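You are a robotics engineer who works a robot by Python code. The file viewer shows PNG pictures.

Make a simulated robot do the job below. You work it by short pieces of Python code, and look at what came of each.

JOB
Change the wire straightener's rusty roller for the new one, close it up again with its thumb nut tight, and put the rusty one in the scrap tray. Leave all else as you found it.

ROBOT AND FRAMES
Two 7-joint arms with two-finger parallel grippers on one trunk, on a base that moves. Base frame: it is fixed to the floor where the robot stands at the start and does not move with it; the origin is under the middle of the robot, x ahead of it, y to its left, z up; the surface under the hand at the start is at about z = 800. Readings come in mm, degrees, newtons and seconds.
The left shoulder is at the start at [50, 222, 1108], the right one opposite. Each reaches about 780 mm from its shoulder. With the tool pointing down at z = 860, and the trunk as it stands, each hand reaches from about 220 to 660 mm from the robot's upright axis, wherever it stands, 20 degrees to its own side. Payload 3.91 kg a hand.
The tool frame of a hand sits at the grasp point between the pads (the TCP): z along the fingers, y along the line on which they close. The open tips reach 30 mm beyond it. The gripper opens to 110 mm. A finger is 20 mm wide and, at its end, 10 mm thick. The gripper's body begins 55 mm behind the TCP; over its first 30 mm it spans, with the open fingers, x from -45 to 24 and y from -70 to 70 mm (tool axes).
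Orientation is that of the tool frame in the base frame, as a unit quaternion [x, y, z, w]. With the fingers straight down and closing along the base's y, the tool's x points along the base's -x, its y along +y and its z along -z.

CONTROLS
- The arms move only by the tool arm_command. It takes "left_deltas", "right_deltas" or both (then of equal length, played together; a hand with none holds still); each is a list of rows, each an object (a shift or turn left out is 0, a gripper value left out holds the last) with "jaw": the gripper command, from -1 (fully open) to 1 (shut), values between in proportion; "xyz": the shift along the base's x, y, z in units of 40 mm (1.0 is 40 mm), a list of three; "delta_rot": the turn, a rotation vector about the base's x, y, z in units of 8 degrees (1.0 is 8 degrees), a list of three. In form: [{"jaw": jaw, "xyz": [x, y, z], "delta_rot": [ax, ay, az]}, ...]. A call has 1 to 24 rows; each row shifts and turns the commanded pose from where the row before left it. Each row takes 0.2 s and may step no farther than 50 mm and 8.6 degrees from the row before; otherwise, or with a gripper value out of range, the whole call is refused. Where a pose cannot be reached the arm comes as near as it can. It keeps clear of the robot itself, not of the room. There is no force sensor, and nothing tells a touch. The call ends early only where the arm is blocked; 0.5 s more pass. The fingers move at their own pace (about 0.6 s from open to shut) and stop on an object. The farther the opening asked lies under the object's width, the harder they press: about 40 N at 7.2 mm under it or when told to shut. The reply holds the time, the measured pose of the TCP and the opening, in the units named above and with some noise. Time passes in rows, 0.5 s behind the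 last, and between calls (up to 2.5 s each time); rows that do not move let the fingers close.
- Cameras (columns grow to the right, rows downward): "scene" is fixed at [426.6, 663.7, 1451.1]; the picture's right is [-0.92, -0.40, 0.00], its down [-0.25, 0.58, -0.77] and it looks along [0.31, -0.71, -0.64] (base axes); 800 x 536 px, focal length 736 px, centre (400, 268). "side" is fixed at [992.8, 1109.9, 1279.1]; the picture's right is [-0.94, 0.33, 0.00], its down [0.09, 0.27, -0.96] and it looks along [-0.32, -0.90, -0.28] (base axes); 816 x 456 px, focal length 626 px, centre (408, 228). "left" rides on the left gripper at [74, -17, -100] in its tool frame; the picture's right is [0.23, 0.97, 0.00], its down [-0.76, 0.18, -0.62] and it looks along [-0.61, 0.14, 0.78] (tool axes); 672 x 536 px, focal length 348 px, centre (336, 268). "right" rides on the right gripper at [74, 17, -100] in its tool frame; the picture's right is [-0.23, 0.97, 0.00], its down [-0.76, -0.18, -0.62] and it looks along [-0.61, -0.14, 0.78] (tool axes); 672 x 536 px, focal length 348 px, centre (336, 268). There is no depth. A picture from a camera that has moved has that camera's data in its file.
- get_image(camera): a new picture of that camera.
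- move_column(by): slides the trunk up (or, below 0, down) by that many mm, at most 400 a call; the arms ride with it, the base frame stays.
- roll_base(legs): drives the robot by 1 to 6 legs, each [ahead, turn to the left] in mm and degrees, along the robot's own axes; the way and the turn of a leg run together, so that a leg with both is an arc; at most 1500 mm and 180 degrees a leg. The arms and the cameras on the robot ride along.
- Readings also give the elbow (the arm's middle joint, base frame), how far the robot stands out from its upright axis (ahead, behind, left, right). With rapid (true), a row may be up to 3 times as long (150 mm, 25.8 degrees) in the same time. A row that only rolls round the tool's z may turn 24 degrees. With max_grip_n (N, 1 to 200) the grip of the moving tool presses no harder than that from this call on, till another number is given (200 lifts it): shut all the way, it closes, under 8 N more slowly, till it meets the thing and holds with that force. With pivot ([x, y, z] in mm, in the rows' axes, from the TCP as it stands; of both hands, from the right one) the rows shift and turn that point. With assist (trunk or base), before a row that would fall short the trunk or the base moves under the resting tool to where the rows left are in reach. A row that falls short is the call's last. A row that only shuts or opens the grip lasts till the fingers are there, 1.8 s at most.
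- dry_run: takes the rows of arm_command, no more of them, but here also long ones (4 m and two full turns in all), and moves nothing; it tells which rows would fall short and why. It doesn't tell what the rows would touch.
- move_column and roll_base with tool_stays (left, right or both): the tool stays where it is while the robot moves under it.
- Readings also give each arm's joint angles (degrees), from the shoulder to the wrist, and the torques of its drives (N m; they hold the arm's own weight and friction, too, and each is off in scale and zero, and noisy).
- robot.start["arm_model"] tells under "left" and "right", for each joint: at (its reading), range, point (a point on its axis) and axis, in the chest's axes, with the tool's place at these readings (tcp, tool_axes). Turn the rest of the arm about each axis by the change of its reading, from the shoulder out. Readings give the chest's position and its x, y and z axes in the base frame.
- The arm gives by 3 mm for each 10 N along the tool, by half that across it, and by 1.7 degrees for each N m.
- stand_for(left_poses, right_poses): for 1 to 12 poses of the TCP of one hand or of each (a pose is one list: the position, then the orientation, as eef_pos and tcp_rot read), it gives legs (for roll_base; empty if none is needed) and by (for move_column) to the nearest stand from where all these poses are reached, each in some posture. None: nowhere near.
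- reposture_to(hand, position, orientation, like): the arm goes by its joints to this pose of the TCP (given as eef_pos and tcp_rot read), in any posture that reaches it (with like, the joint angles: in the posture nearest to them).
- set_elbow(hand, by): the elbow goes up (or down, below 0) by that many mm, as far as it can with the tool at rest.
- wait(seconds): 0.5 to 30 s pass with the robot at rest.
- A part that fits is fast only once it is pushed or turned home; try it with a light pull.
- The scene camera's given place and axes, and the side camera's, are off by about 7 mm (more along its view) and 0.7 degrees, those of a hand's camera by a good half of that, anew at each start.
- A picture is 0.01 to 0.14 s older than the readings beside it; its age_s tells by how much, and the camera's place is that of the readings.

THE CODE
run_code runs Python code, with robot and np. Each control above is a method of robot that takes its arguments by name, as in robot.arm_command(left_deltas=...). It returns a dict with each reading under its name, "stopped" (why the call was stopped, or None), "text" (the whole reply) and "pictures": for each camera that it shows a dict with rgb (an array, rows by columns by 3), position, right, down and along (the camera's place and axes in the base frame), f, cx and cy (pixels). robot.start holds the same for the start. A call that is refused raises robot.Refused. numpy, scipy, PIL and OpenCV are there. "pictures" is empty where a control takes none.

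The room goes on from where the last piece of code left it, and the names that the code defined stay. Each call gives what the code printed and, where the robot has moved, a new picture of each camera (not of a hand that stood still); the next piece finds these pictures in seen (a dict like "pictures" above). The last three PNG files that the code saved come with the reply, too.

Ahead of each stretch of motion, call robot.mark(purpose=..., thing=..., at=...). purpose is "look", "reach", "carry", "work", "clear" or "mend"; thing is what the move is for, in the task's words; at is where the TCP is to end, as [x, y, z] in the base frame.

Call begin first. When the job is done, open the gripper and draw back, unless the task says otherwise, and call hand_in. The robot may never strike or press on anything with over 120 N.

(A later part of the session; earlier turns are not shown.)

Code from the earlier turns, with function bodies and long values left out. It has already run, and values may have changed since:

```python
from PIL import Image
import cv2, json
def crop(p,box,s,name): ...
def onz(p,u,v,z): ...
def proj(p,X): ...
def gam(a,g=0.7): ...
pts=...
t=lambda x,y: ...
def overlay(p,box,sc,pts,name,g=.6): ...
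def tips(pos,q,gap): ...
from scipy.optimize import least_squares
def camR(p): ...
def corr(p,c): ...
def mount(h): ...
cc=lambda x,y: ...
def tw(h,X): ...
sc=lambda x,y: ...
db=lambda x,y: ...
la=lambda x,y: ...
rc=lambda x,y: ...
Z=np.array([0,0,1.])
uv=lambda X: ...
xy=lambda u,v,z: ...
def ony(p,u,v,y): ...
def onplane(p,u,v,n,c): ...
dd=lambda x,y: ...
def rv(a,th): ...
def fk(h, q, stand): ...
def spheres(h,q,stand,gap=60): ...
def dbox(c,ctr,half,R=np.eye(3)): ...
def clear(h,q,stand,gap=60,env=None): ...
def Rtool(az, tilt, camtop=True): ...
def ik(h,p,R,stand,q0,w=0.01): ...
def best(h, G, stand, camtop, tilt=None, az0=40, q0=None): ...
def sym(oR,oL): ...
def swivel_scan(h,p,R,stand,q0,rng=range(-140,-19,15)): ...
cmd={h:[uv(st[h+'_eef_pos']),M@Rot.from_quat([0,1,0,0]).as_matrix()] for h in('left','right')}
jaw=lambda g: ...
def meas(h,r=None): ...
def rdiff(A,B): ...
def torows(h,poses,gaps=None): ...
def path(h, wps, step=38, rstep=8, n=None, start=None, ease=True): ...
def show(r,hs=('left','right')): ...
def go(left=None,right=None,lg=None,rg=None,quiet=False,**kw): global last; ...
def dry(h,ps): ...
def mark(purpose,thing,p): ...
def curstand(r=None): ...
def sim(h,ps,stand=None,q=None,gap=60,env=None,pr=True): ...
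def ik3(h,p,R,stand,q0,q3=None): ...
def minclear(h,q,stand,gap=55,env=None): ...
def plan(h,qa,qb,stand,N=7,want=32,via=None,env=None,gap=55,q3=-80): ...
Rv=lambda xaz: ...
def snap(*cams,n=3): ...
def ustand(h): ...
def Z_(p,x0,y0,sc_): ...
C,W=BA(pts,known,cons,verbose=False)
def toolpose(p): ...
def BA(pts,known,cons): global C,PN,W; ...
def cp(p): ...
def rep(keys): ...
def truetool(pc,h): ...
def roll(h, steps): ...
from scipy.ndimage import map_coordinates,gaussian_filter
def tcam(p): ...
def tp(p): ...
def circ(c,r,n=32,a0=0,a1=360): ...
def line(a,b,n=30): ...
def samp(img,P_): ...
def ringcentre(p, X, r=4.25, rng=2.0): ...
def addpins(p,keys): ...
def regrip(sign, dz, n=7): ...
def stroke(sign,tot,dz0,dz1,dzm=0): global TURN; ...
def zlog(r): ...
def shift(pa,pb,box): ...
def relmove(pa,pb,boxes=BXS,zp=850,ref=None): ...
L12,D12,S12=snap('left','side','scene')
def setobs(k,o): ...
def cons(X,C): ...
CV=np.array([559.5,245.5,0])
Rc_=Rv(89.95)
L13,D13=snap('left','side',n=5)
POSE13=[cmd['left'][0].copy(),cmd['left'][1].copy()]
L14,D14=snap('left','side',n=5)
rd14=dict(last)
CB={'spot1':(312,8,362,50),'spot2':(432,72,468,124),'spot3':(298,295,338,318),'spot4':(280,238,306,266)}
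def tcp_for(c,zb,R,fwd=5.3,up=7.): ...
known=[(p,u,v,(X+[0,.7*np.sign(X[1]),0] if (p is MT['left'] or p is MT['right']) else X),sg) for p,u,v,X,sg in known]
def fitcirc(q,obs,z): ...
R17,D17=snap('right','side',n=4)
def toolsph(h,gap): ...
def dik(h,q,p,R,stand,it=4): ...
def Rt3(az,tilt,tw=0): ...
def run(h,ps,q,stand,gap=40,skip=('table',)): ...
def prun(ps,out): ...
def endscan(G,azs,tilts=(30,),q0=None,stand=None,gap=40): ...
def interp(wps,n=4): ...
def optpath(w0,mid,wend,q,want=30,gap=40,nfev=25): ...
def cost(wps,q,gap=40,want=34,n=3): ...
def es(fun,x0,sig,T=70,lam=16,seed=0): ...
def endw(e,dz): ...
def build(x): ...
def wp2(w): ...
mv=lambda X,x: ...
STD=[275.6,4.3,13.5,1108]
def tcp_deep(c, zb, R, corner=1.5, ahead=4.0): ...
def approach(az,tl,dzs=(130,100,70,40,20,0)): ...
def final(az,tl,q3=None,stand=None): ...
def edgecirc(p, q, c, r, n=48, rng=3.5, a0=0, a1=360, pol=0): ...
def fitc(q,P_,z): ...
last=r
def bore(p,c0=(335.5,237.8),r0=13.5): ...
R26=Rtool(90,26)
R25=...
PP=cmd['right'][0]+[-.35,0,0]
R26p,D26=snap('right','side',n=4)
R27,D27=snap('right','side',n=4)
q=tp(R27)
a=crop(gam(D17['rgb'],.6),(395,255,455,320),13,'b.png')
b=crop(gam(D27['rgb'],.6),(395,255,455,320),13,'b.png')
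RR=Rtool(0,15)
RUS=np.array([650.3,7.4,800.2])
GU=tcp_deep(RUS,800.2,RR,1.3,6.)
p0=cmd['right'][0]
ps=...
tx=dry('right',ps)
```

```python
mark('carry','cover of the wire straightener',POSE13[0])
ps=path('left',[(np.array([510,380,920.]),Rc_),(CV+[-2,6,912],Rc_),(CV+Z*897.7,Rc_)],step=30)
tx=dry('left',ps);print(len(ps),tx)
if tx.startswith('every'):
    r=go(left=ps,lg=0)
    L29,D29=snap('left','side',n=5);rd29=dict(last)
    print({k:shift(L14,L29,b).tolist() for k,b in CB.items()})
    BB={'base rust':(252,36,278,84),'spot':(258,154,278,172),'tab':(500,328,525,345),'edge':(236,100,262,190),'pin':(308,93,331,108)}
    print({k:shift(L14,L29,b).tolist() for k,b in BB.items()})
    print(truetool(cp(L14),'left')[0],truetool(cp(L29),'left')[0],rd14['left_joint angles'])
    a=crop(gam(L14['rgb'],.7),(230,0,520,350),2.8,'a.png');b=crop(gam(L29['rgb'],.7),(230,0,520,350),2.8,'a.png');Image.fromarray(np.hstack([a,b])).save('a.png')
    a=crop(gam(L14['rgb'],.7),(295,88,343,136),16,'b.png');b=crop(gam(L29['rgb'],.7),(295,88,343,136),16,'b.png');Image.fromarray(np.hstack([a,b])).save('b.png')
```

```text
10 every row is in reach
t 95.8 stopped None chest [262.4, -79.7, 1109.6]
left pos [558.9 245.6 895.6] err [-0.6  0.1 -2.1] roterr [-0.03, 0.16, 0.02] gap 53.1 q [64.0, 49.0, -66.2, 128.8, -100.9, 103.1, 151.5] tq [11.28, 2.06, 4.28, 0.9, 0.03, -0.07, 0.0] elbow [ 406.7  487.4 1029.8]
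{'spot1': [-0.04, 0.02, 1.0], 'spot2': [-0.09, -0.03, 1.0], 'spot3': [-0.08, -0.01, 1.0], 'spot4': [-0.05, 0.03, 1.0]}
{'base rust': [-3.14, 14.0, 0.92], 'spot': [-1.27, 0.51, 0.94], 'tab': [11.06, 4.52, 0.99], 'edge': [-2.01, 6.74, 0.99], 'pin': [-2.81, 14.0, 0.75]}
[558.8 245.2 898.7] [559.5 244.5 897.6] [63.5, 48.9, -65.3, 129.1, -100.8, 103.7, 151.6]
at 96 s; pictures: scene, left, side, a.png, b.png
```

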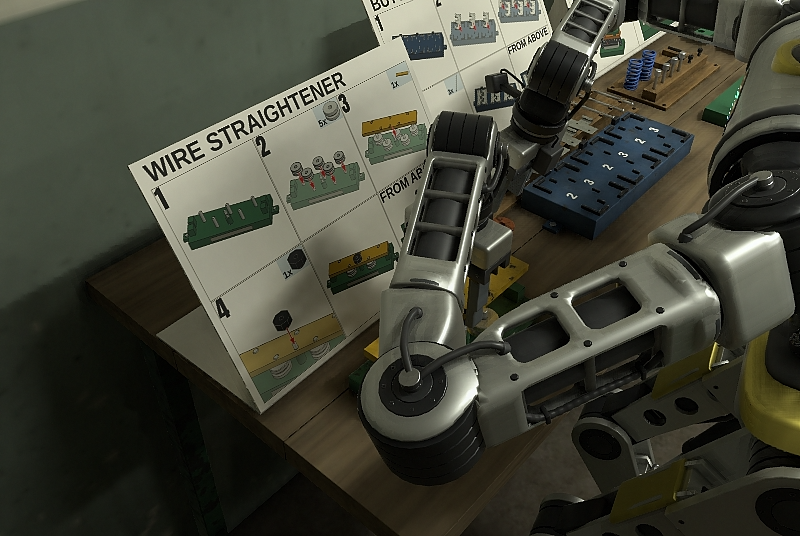

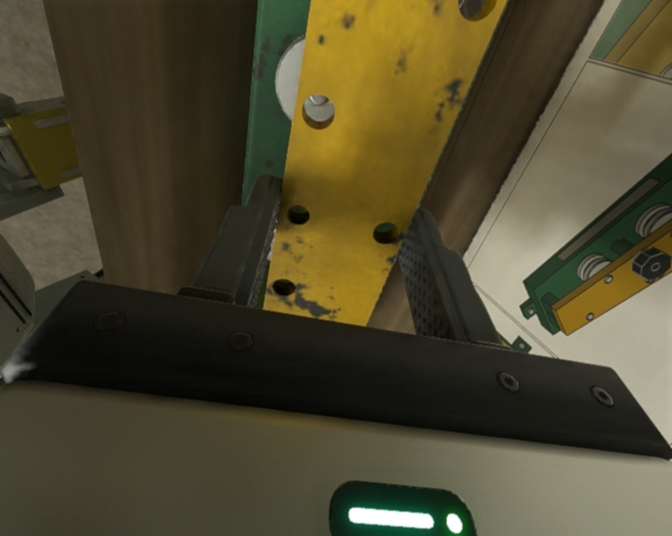

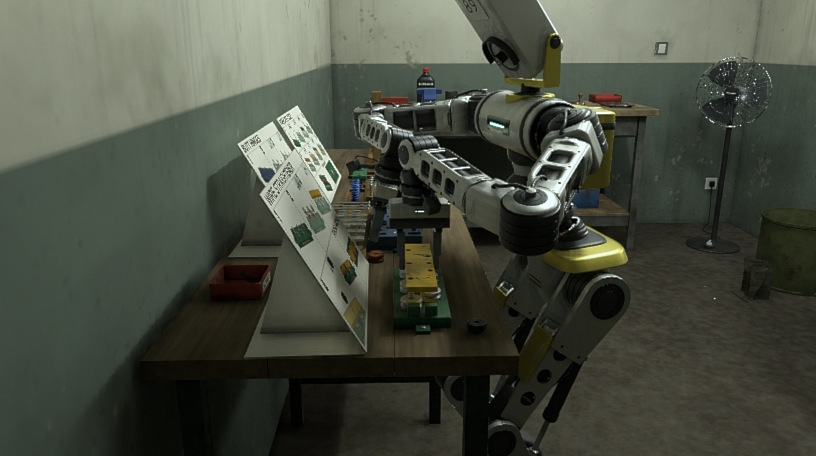

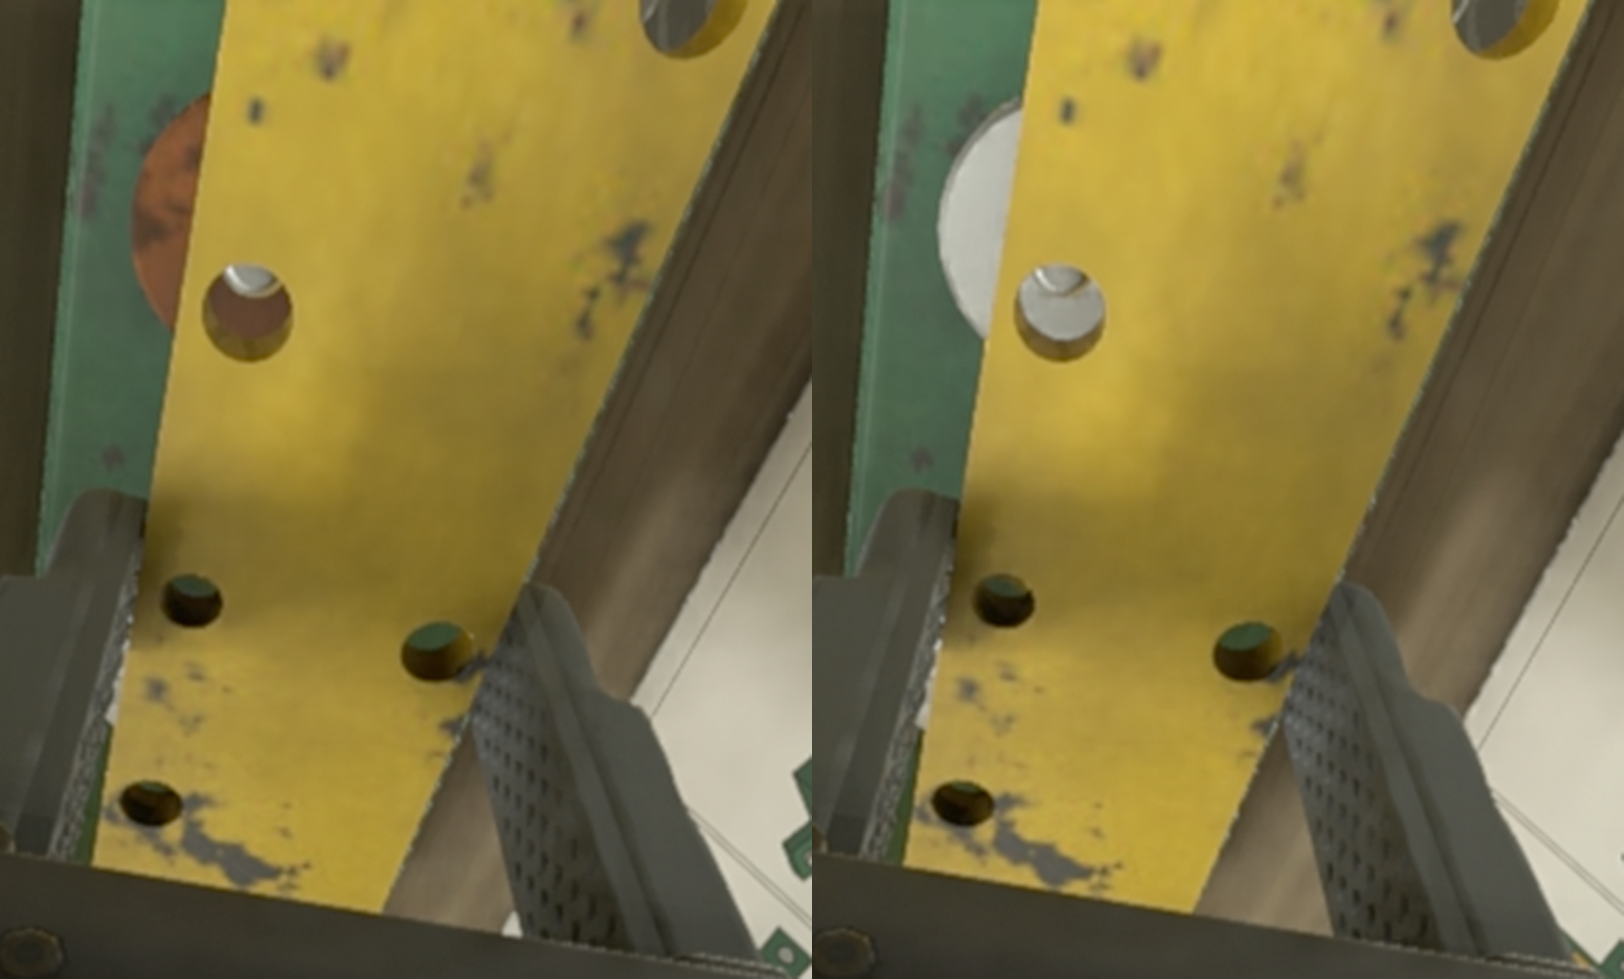

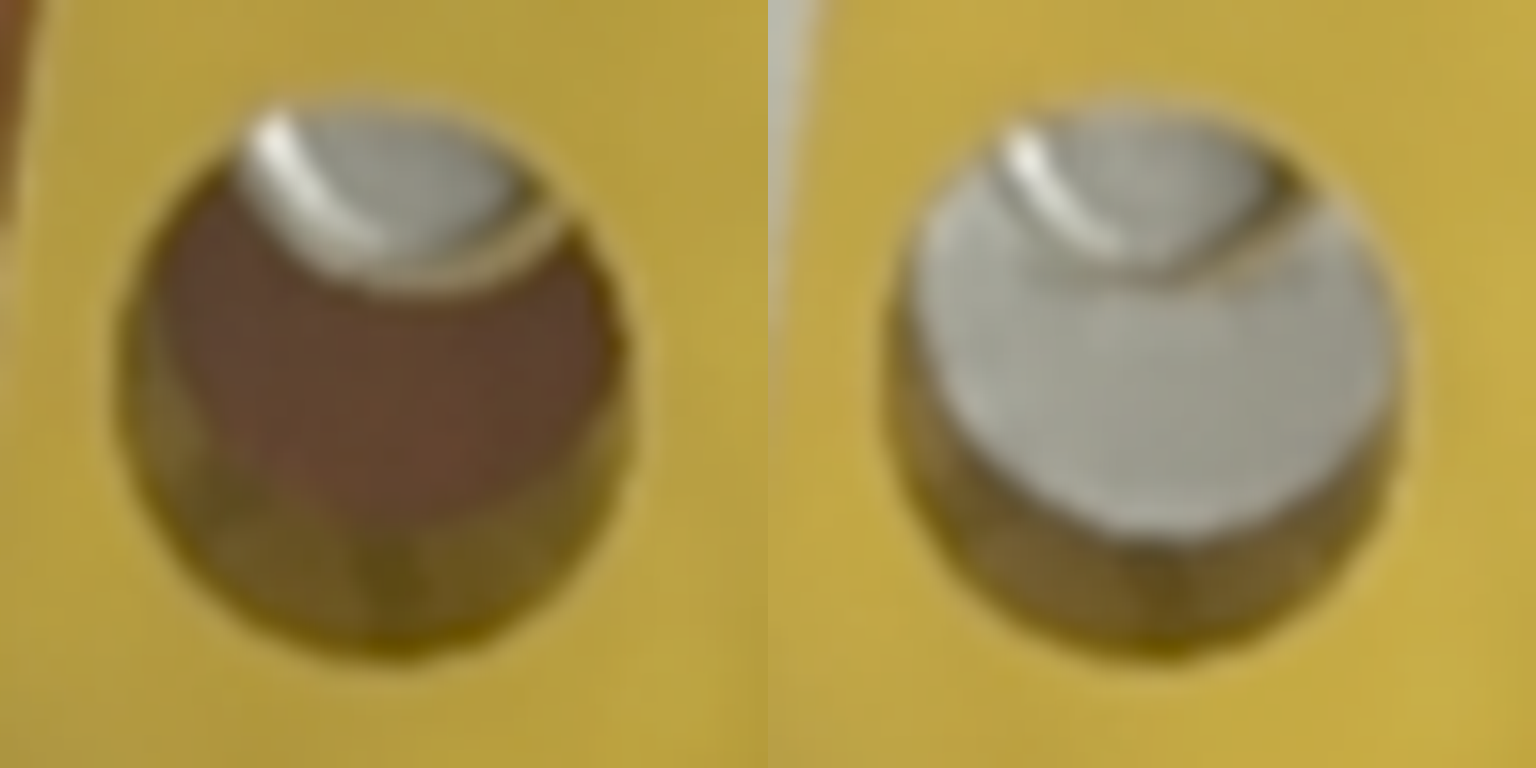

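```python
a_=Z_(L13,200,0,3.6)
for k,(x,y) in {'pinFL':(427,402),'pinBM':(670,839),'pinFR':(302,1036)}.items(): setobs(k,a_(x,y,.3))
setobs('studtop',a_(345,832,.5));setobs('pinBL',a_(997,8,.8))
BA(pts,known,cons)
p13,R13=truetool(cp(L13),'left');p12,R12=truetool(cp(L12),'left');print('seated',p13.round(2).tolist(),rdiff(R13,Rc_).round(2).tolist(),'L12',p12.round(2).tolist(),rdiff(R12,Rc_).round(2).tolist())
def shift2(pa,pb,box,m=4):
    f=lambda p:(lambda g:(g-gaussian_filter(g,4)).astype(np.float32))(np.log(p['rgb'].astype(float).mean(2)+5))
    a,b=f(pa),f(pb);x0,y0,x1,y1=box;res=cv2.matchTemplate(b[y0-m:y1+m,x0-m:x1+m],a[y0:y1,x0:x1],cv2.TM_CCOEFF_NORMED);_,mx,_,(i,j)=cv2.minMaxLoc(res)
    sub=lambda l,c,r_:.5*(l-r_)/(l-2*c+r_)
    return np.round([i-m+(sub(*res[j,i-1:i+2]) if 0<i<2*m else 0),j-m+(sub(*res[j-1:j+2,i]) if 0<j<2*m else 0),mx],2)
FB={'rust':((254,36,273,84),820.4),'spot':((260,154,279,173),820.4),'table':((120,60,220,160),800),'table2':((470,80,500,130),800),'table3':((140,170,200,230),800)}
for nm,pb in(('L14',L14),('L29',L29)):
    q=tp(L12);Xs=[];ob=[]
    for k,(b,z) in FB.items():
        s_=shift2(L12,pb,b);print(nm,k,s_.tolist(),end=' | ')
        if k in('rust','spot'): u_,v_=(b[0]+b[2])/2,(b[1]+b[3])/2;Xs.append(onz(q,u_,v_,z));ob.append([u_+s_[0],v_+s_[1]])
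    o=least_squares(lambda x:np.r_[(proj(q,np.array(Xs)-x)-ob).ravel(),(x[2]+1)*.3],np.zeros(3));print('\n',nm,'tool',(p12+o.x).round(2).tolist(),o.fun.round(2).tolist())
```

```text
seated [559.13, 245.23, 871.93] [0.02, 0.12, 0.1] L12 [558.93, 245.41, 898.77] [-0.01, 0.03, 0.15]
L14 rust [-0.92, -1.56, 0.98] | L14 spot [-0.79, -1.52, 0.84] | L14 table [-0.84, -1.17, 0.61] | L14 table2 [0.05, -4.0, 0.67] | L14 table3 [-0.71, -1.27, 0.53] | 
 L14 tool [559.44, 244.87, 898.96] [-0.01, -0.16, 0.02, 0.22, 0.36]
L29 rust [-2.79, -0.28, 0.93] | L29 spot [-2.1, -0.93, 0.86] | L29 table [-2.6, -1.34, 0.59] | L29 table2 [-0.28, -3.36, 0.72] | L29 table3 [-2.07, -0.44, 0.52] | 
 L29 tool [560.2, 245.6, 899.35] [0.13, -0.22, -0.15, 0.31, 0.47]
at 96 s; pictures: none, as the robot has not moved
```

```python
CW=CV+[-.8,-.1,0]
ps=[(CW+Z*(897.7-dz),Rc_) for dz in(1.5,4,7,11,14.5)]
r=go(left=ps,lg=0)
L30,D30=snap('left','side',n=5);rd30=dict(last)
print({k:shift(L14,L30,b).tolist() for k,b in CB.items()},truetool(cp(L30),'left')[0])
crop(gam(L30['rgb'],.7),(200,0,560,340),3.6,'a.png')
a=crop(gam(L13['rgb'],.7),(295,88,343,136),16,'b.png');b=crop(gam(L30['rgb'],.7),(295,88,343,136),16,'b.png');Image.fromarray(np.hstack([a,b])).save('b.png')
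q=tp(L13)
for h in(10,12,14): print(h,[proj(q,uv(W[k])-Z*h).round(2).tolist() for k in('pinFL','pinBL','pinBM')])
```

```text
t 97.1 stopped None chest [262.4, -79.6, 1109.6]
left pos [557.5 245.3 883.3] err [-1.2 -0.1  0.1] roterr [-0.12, 0.23, 0.02] gap 53.1 q [62.3, 49.2, -67.4, 128.6, -103.2, 101.7, 151.0] tq [11.21, 2.36, 4.09, 1.17, -0.08, -0.12, -0.04] elbow [ 405.9  483.2 1018.8]
{'spot1': [0.01, 0.01, 1.0], 'spot2': [-0.3, -0.23, 0.99], 'spot3': [-0.09, -0.01, 1.0], 'spot4': [-0.02, 0.01, 1.0]} [557.9 243.5 883.9]
10 [[319.05, 104.44], [466.87, -3.02], [382.93, 220.45]]
12 [[319.27, 103.03], [464.95, -3.1], [382.46, 218.14]]
14 [[319.47, 101.65], [463.09, -3.18], [382.0, 215.87]]
at 97 s; pictures: scene, left, side, a.png, b.png
```

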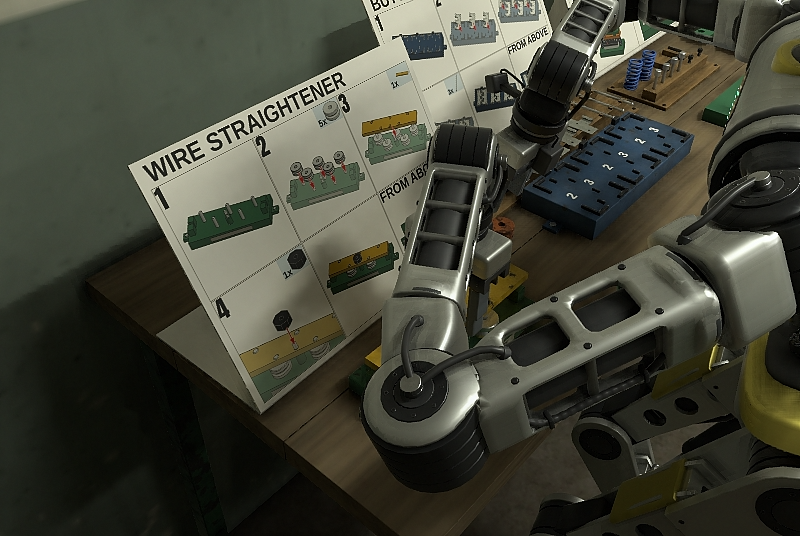

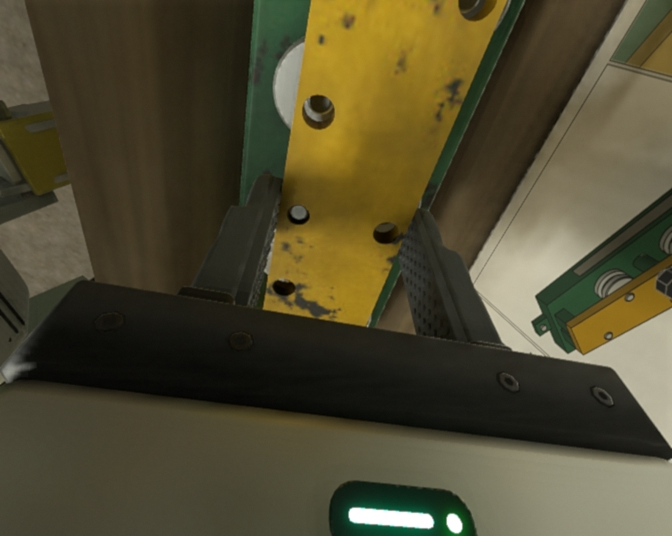

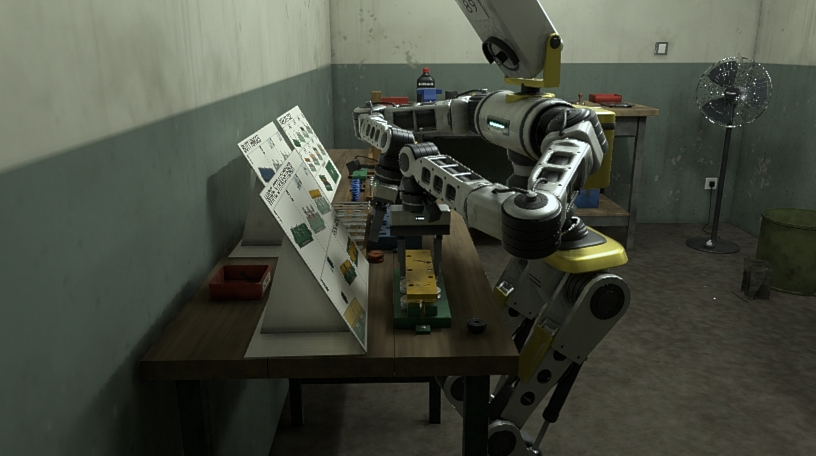

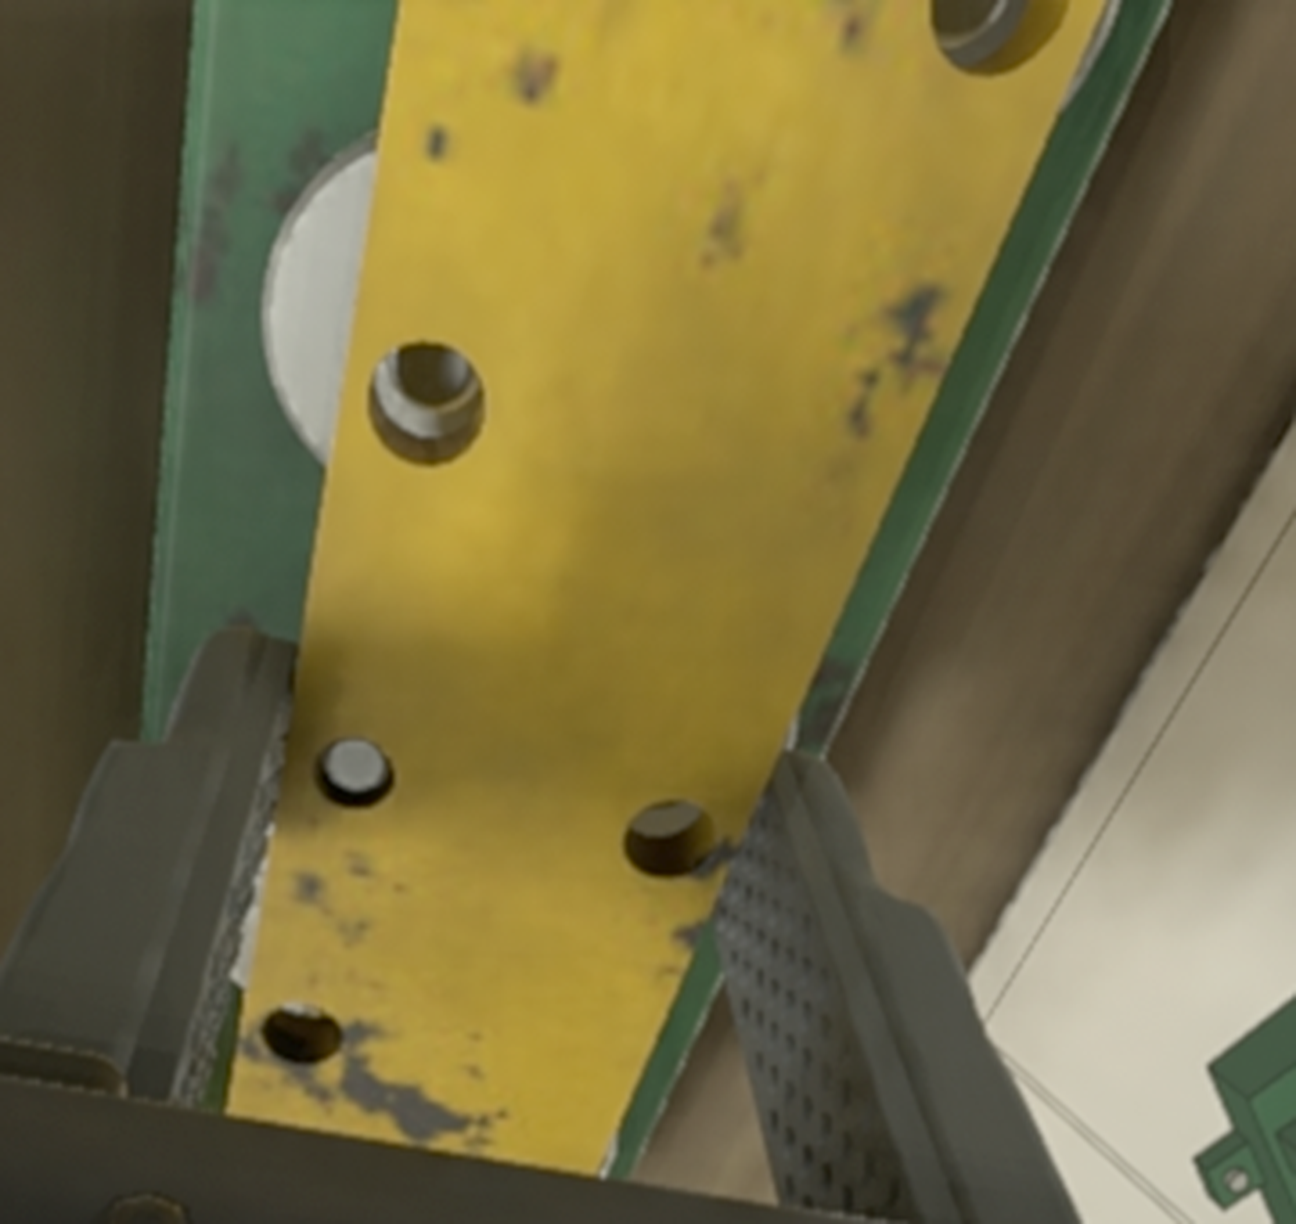

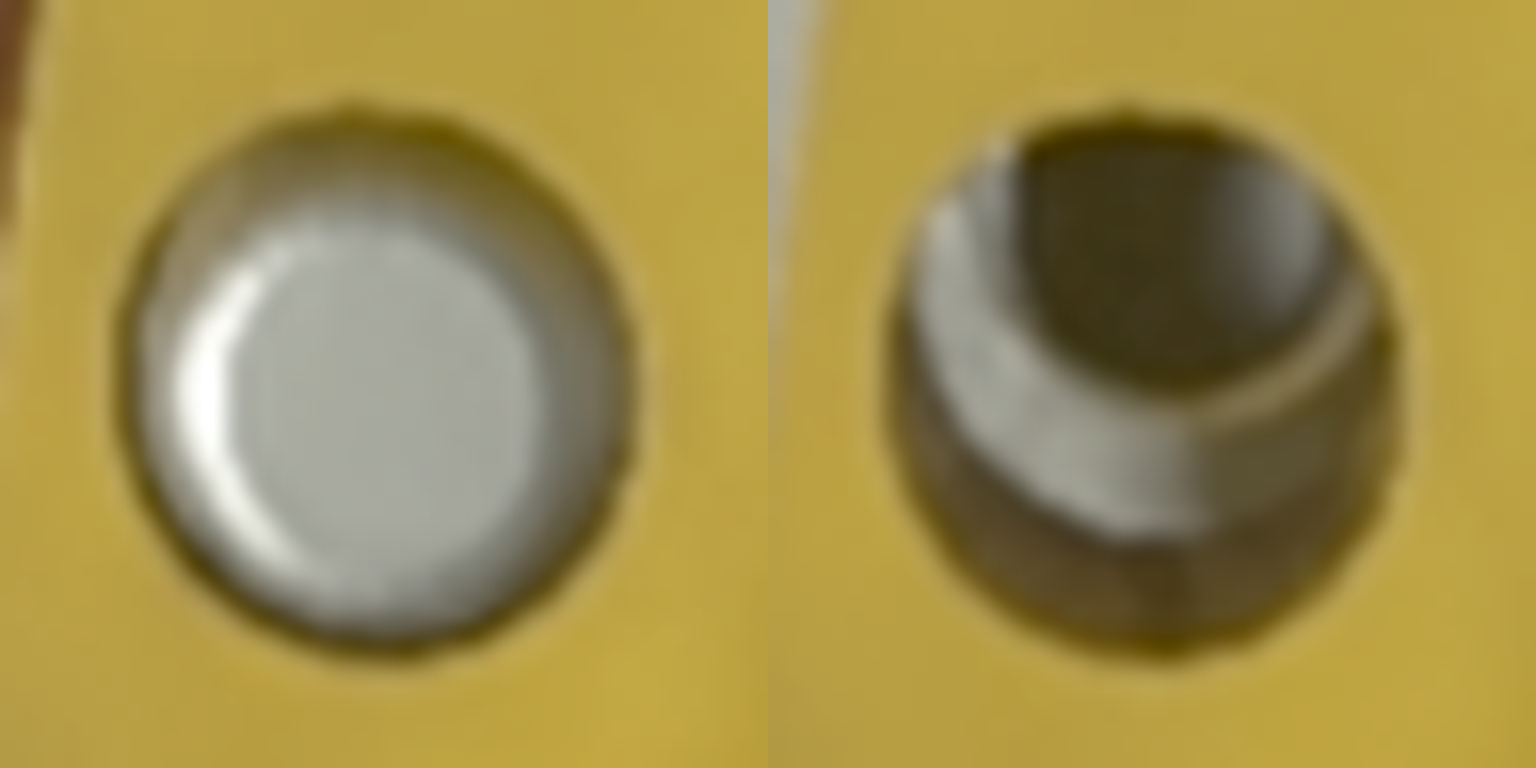

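```python
CW=CW+[0,.35,0]
ps=[(CW+Z*z,Rc_) for z in(881.5,879,875.5,872,870)]
r=go(left=ps,lg=0)
L31,D31=snap('left','side',n=5);rd31=dict(last)
print({k:shift(L13,L31,b).tolist() for k,b in CB.items()},shift2(L13,L31,(246,48,264,96)),shift2(L13,L31,(284,208,312,240)))
a=crop(gam(L13['rgb'],.7),(230,0,520,350),2.8,'a.png');b=crop(gam(L31['rgb'],.7),(230,0,520,350),2.8,'a.png');Image.fromarray(np.hstack([a,b])).save('a.png')
a=crop(gam(D13['rgb'],.6),(385,245,460,340),10,'b.png');b=crop(gam(D31['rgb'],.6),(385,245,460,340),10,'b.png');Image.fromarray(np.hstack([a,b])).save('b.png')
```

```text
t 98.3 stopped None chest [261.1, -80.3, 1110.0]
left pos [559.2 244.5 881. ] err [ 0.5 -1.2 11. ] roterr [-0.08, 0.48, 0.02] gap 53.1 q [61.9, 49.1, -67.6, 128.0, -103.7, 101.4, 150.5] tq [3.35, 2.46, -0.31, -0.72, -0.85, -0.72, -0.13] elbow [ 405.6  485.2 1018.9]
{'spot1': [0.13, 0.12, 1.0], 'spot2': [0.04, 0.07, 1.0], 'spot3': [-0.06, 0.05, 1.0], 'spot4': [-0.09, 0.23, 0.97]} [ 4.  -4.   0.9] [-4.  -1.9  0.2]
at 98 s; pictures: scene, left, side, a.png, b.png
```

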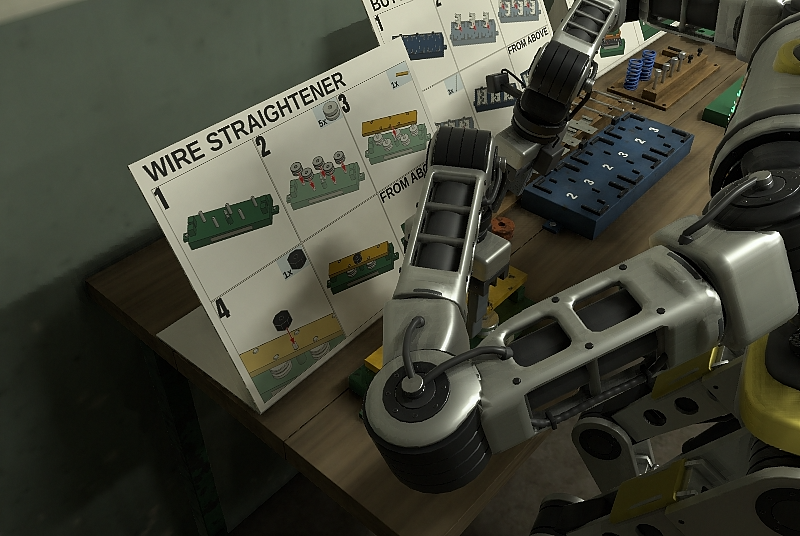

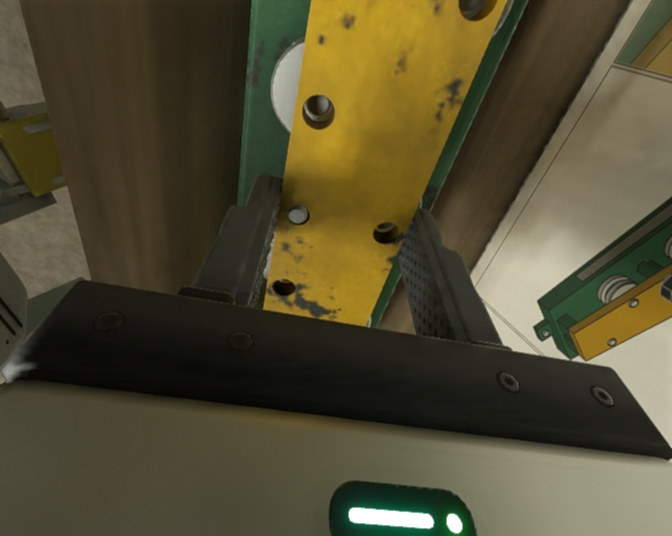

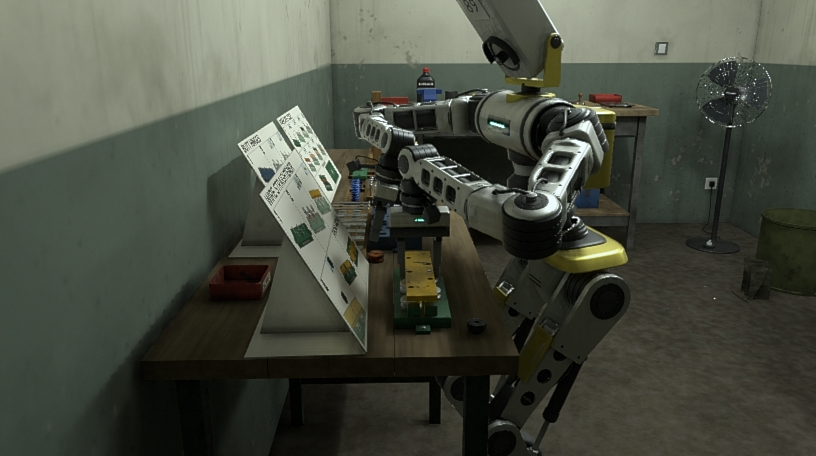

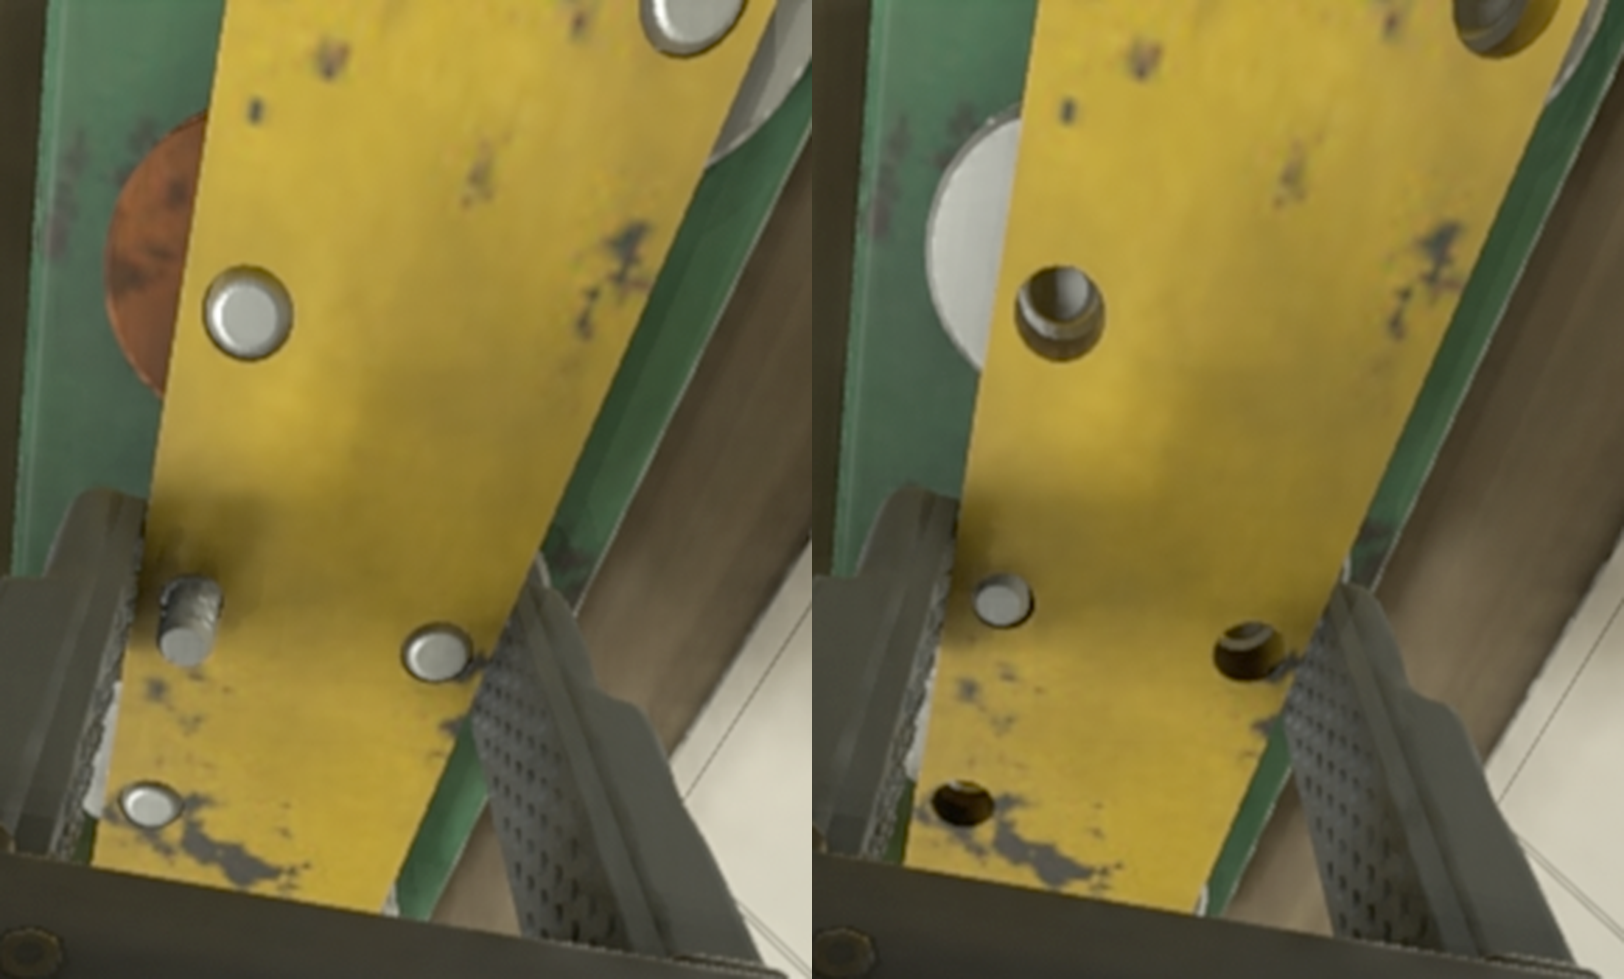

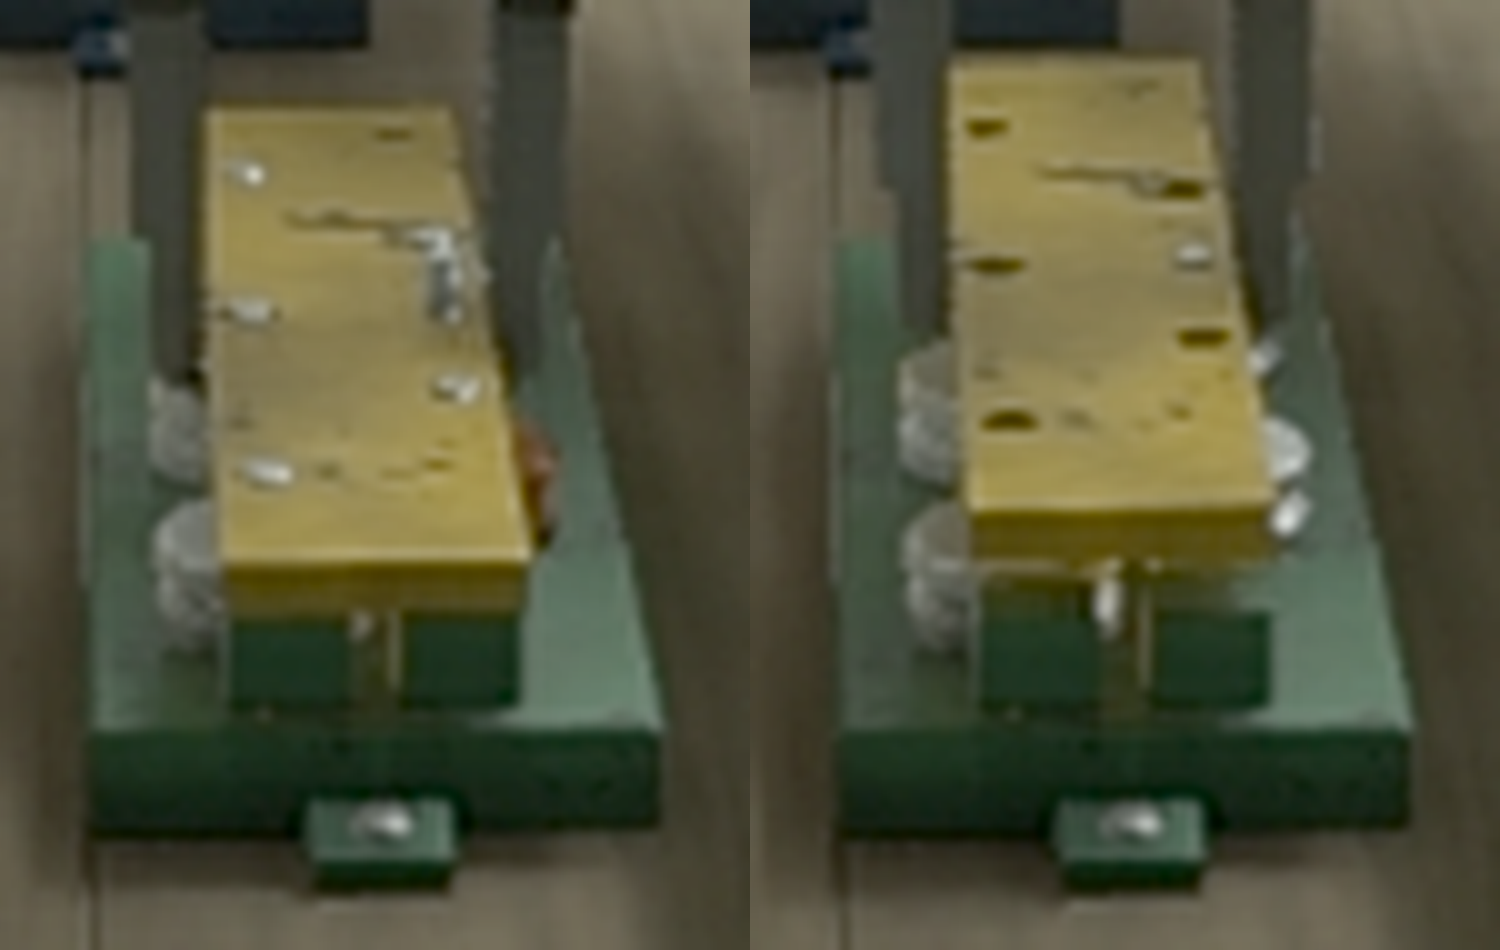

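```python
def strip(ps_,boxes,s_,name,g=.7):
    Image.fromarray(np.vstack([np.hstack([np.array(Image.fromarray(gam(p['rgb'],g)).crop(b).resize((s_,s_),Image.BICUBIC)) for b in boxes]) for p in ps_])).save(name)
HB=[(295,88,343,136),(282,199,314,231),(370,217,402,249),(452,0,500,48)]
strip([L13,L30,L31],HB,400,'a.png',.6)
q=tp(L13)
print('px per mm of hand u,v,z for pinFL',[(proj(q,uv(W['pinFL'])-Z*10-d_)-proj(q,uv(W['pinFL'])-Z*10)).round(2).tolist() for d_ in np.eye(3)])
print('stud',[(proj(q,uv(W['studtop'])-Z*10-d_)-proj(q,uv(W['studtop'])-Z*10)).round(2).tolist() for d_ in np.eye(3)])
for h in(0,9,10): print(h,[proj(q,uv(W[k])-Z*h).round(2).tolist() for k in('pinFL','studtop','pinBM','pinBL')])
a=crop(gam(L31['rgb'],.6),(295,88,343,136),16,'b.png');b=crop(gam(L31['rgb'],.6),(282,199,314,231),24,'b.png');Image.fromarray(np.hstack([a,b])).save('b.png')
```

```text
px per mm of hand u,v,z for pinFL [[-2.75, -0.71], [-0.57, 2.92], [0.11, -0.71]]
stud [[-2.47, -0.52], [-0.42, 2.12], [0.21, -1.26]]
0 [[317.9, 112.07], [295.55, 229.71], [385.45, 232.75], [477.39, -2.57]]
9 [[318.94, 105.16], [297.62, 217.57], [383.17, 221.62], [467.85, -2.98]]
10 [[319.05, 104.44], [297.83, 216.3], [382.93, 220.45], [466.87, -3.02]]
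at 98 s; pictures: a.png, b.png
```

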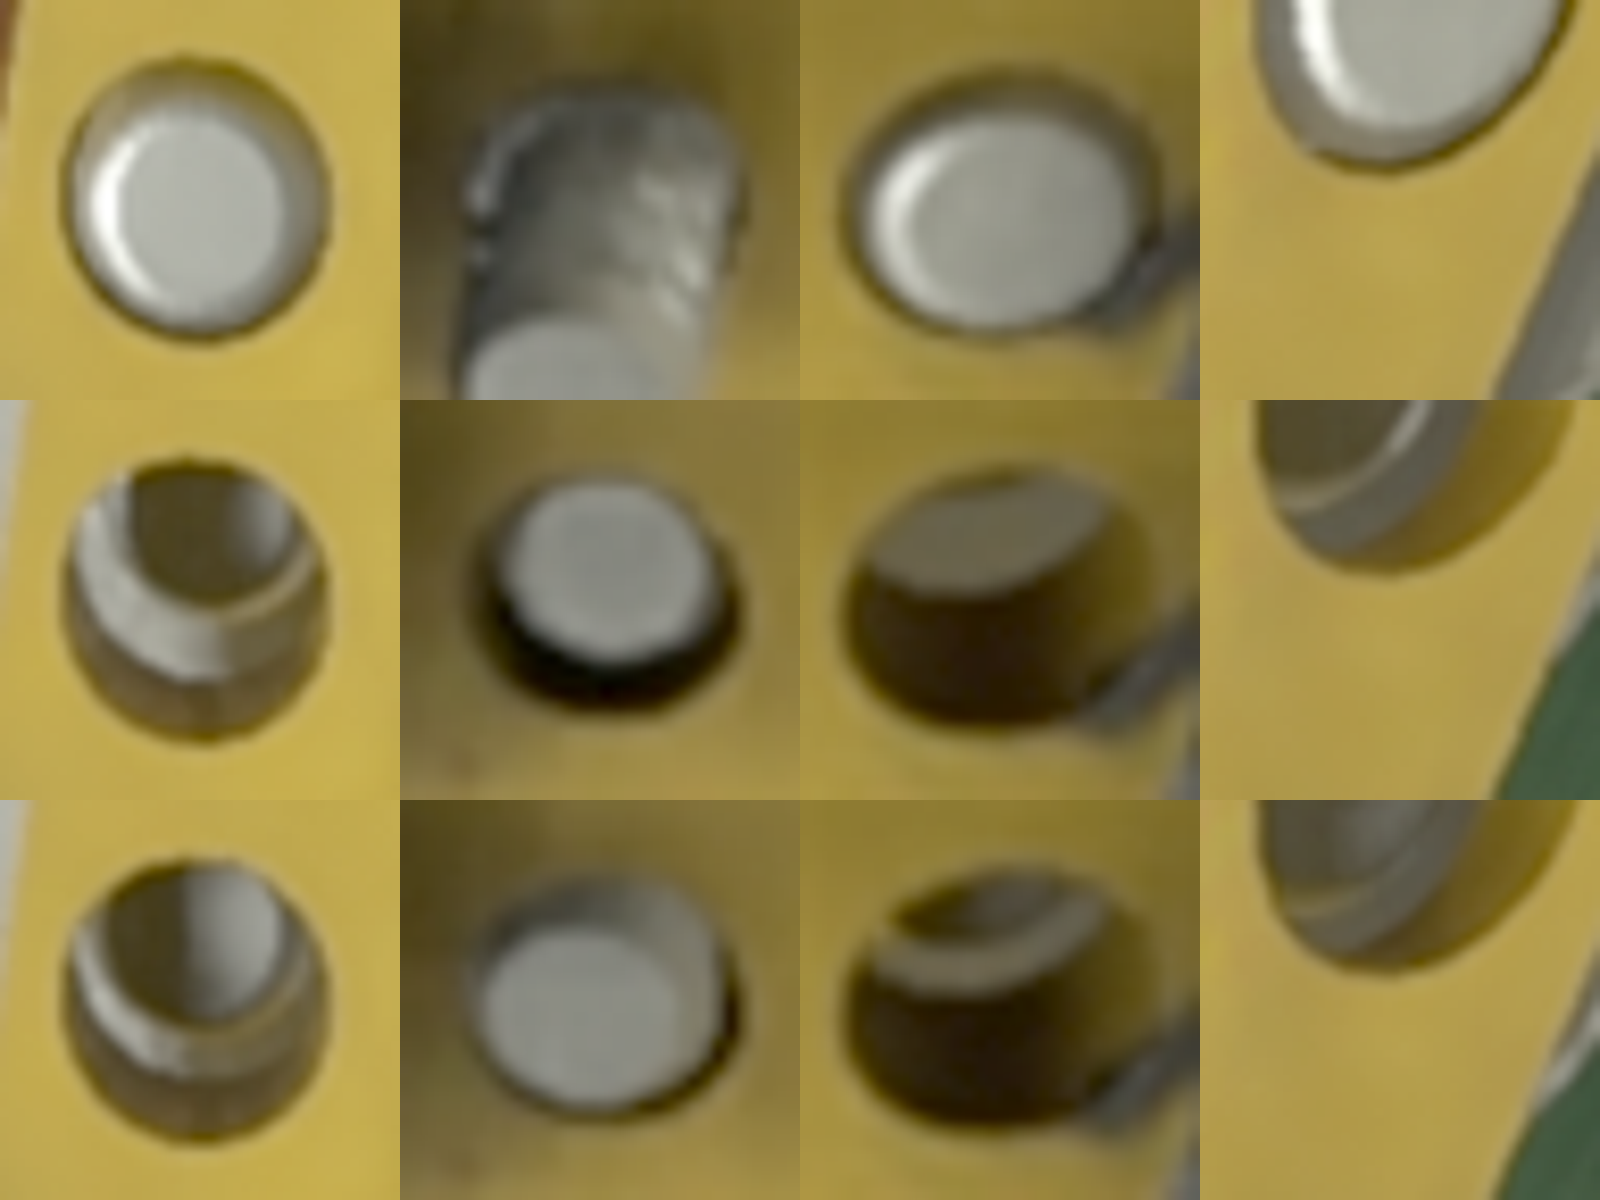

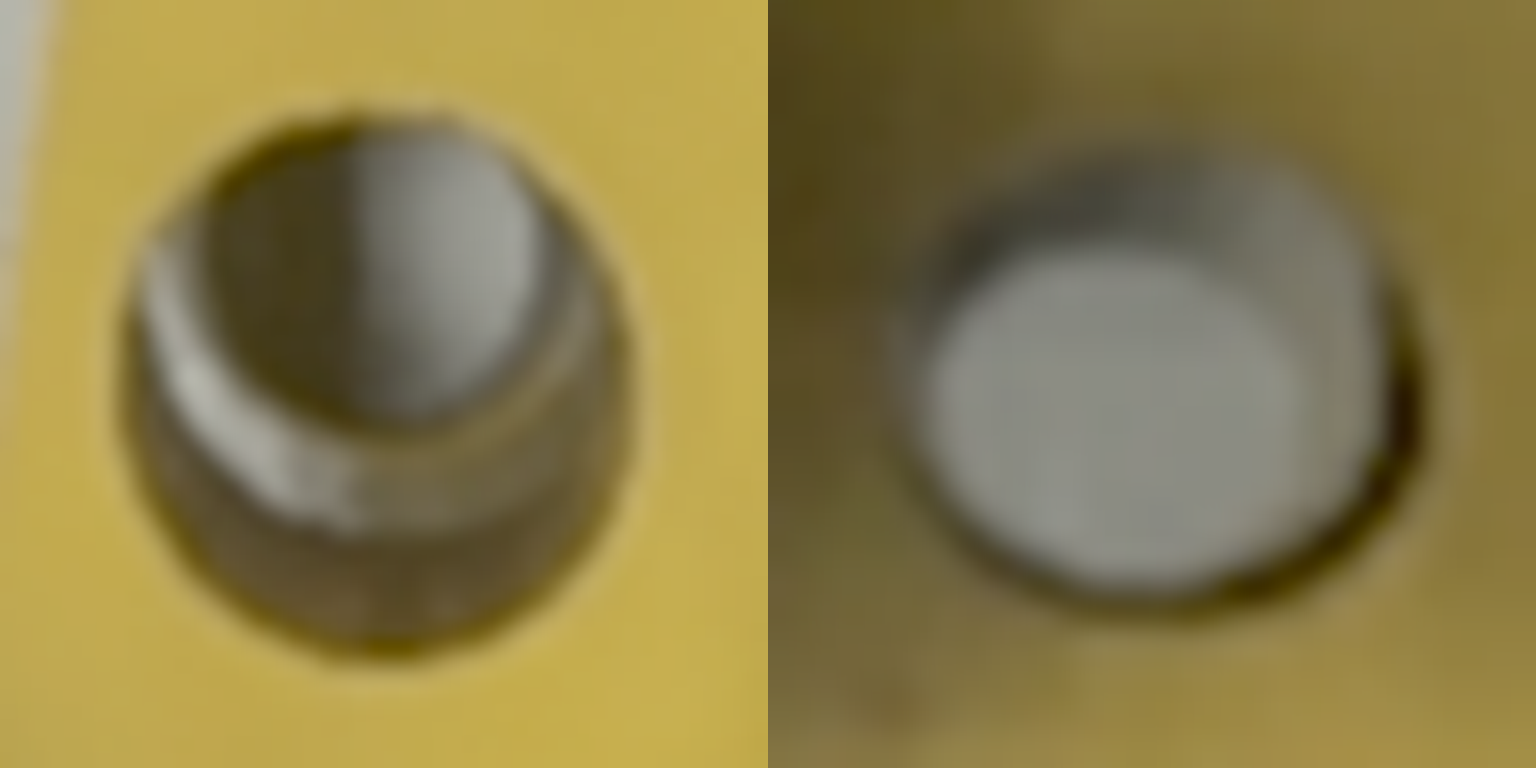

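```python
mark('mend','cover of the wire straightener',POSE13[0])
CW=CW+[-.45,.6,0]
ps=[(CW+Z*z,Rc_) for z in(878,881.2,881.2)]
r=go(left=ps,lg=0)
L32,=snap('left',n=5)
a=crop(gam(L32['rgb'],.6),(295,88,343,136),16,'b.png');b=crop(gam(L32['rgb'],.6),(282,199,314,231),24,'b.png');Image.fromarray(np.hstack([a,b])).save('b.png')
strip([L13,L31,L32],HB,400,'a.png',.6)
print({k:shift(L13,L32,b).tolist() for k,b in CB.items()},shift2(L31,L32,(248,42,266,90)),shift2(L30,L32,(248,42,266,90)))
```

```text
t 99.1 stopped None chest [262.4, -81.2, 1110.2]
left pos [556.9 247.2 881. ] err [-1.3  0.8 -0.2] roterr [-0.09, 0.07, 0.02] gap 53.1 q [61.9, 49.6, -67.4, 128.7, -103.6, 101.3, 150.7] tq [11.77, 1.89, 4.23, 1.08, 0.06, 0.0, 0.03] elbow [ 402.9  485.1 1018.8]
{'spot1': [0.13, 0.14, 1.0], 'spot2': [0.03, 0.07, 1.0], 'spot3': [-0.1, 0.08, 1.0], 'spot4': [-0.1, 0.33, 0.96]} [2.2 4.  1. ] [-0.1  4.   1. ]
at 99 s; pictures: scene, side, b.png, a.png
```

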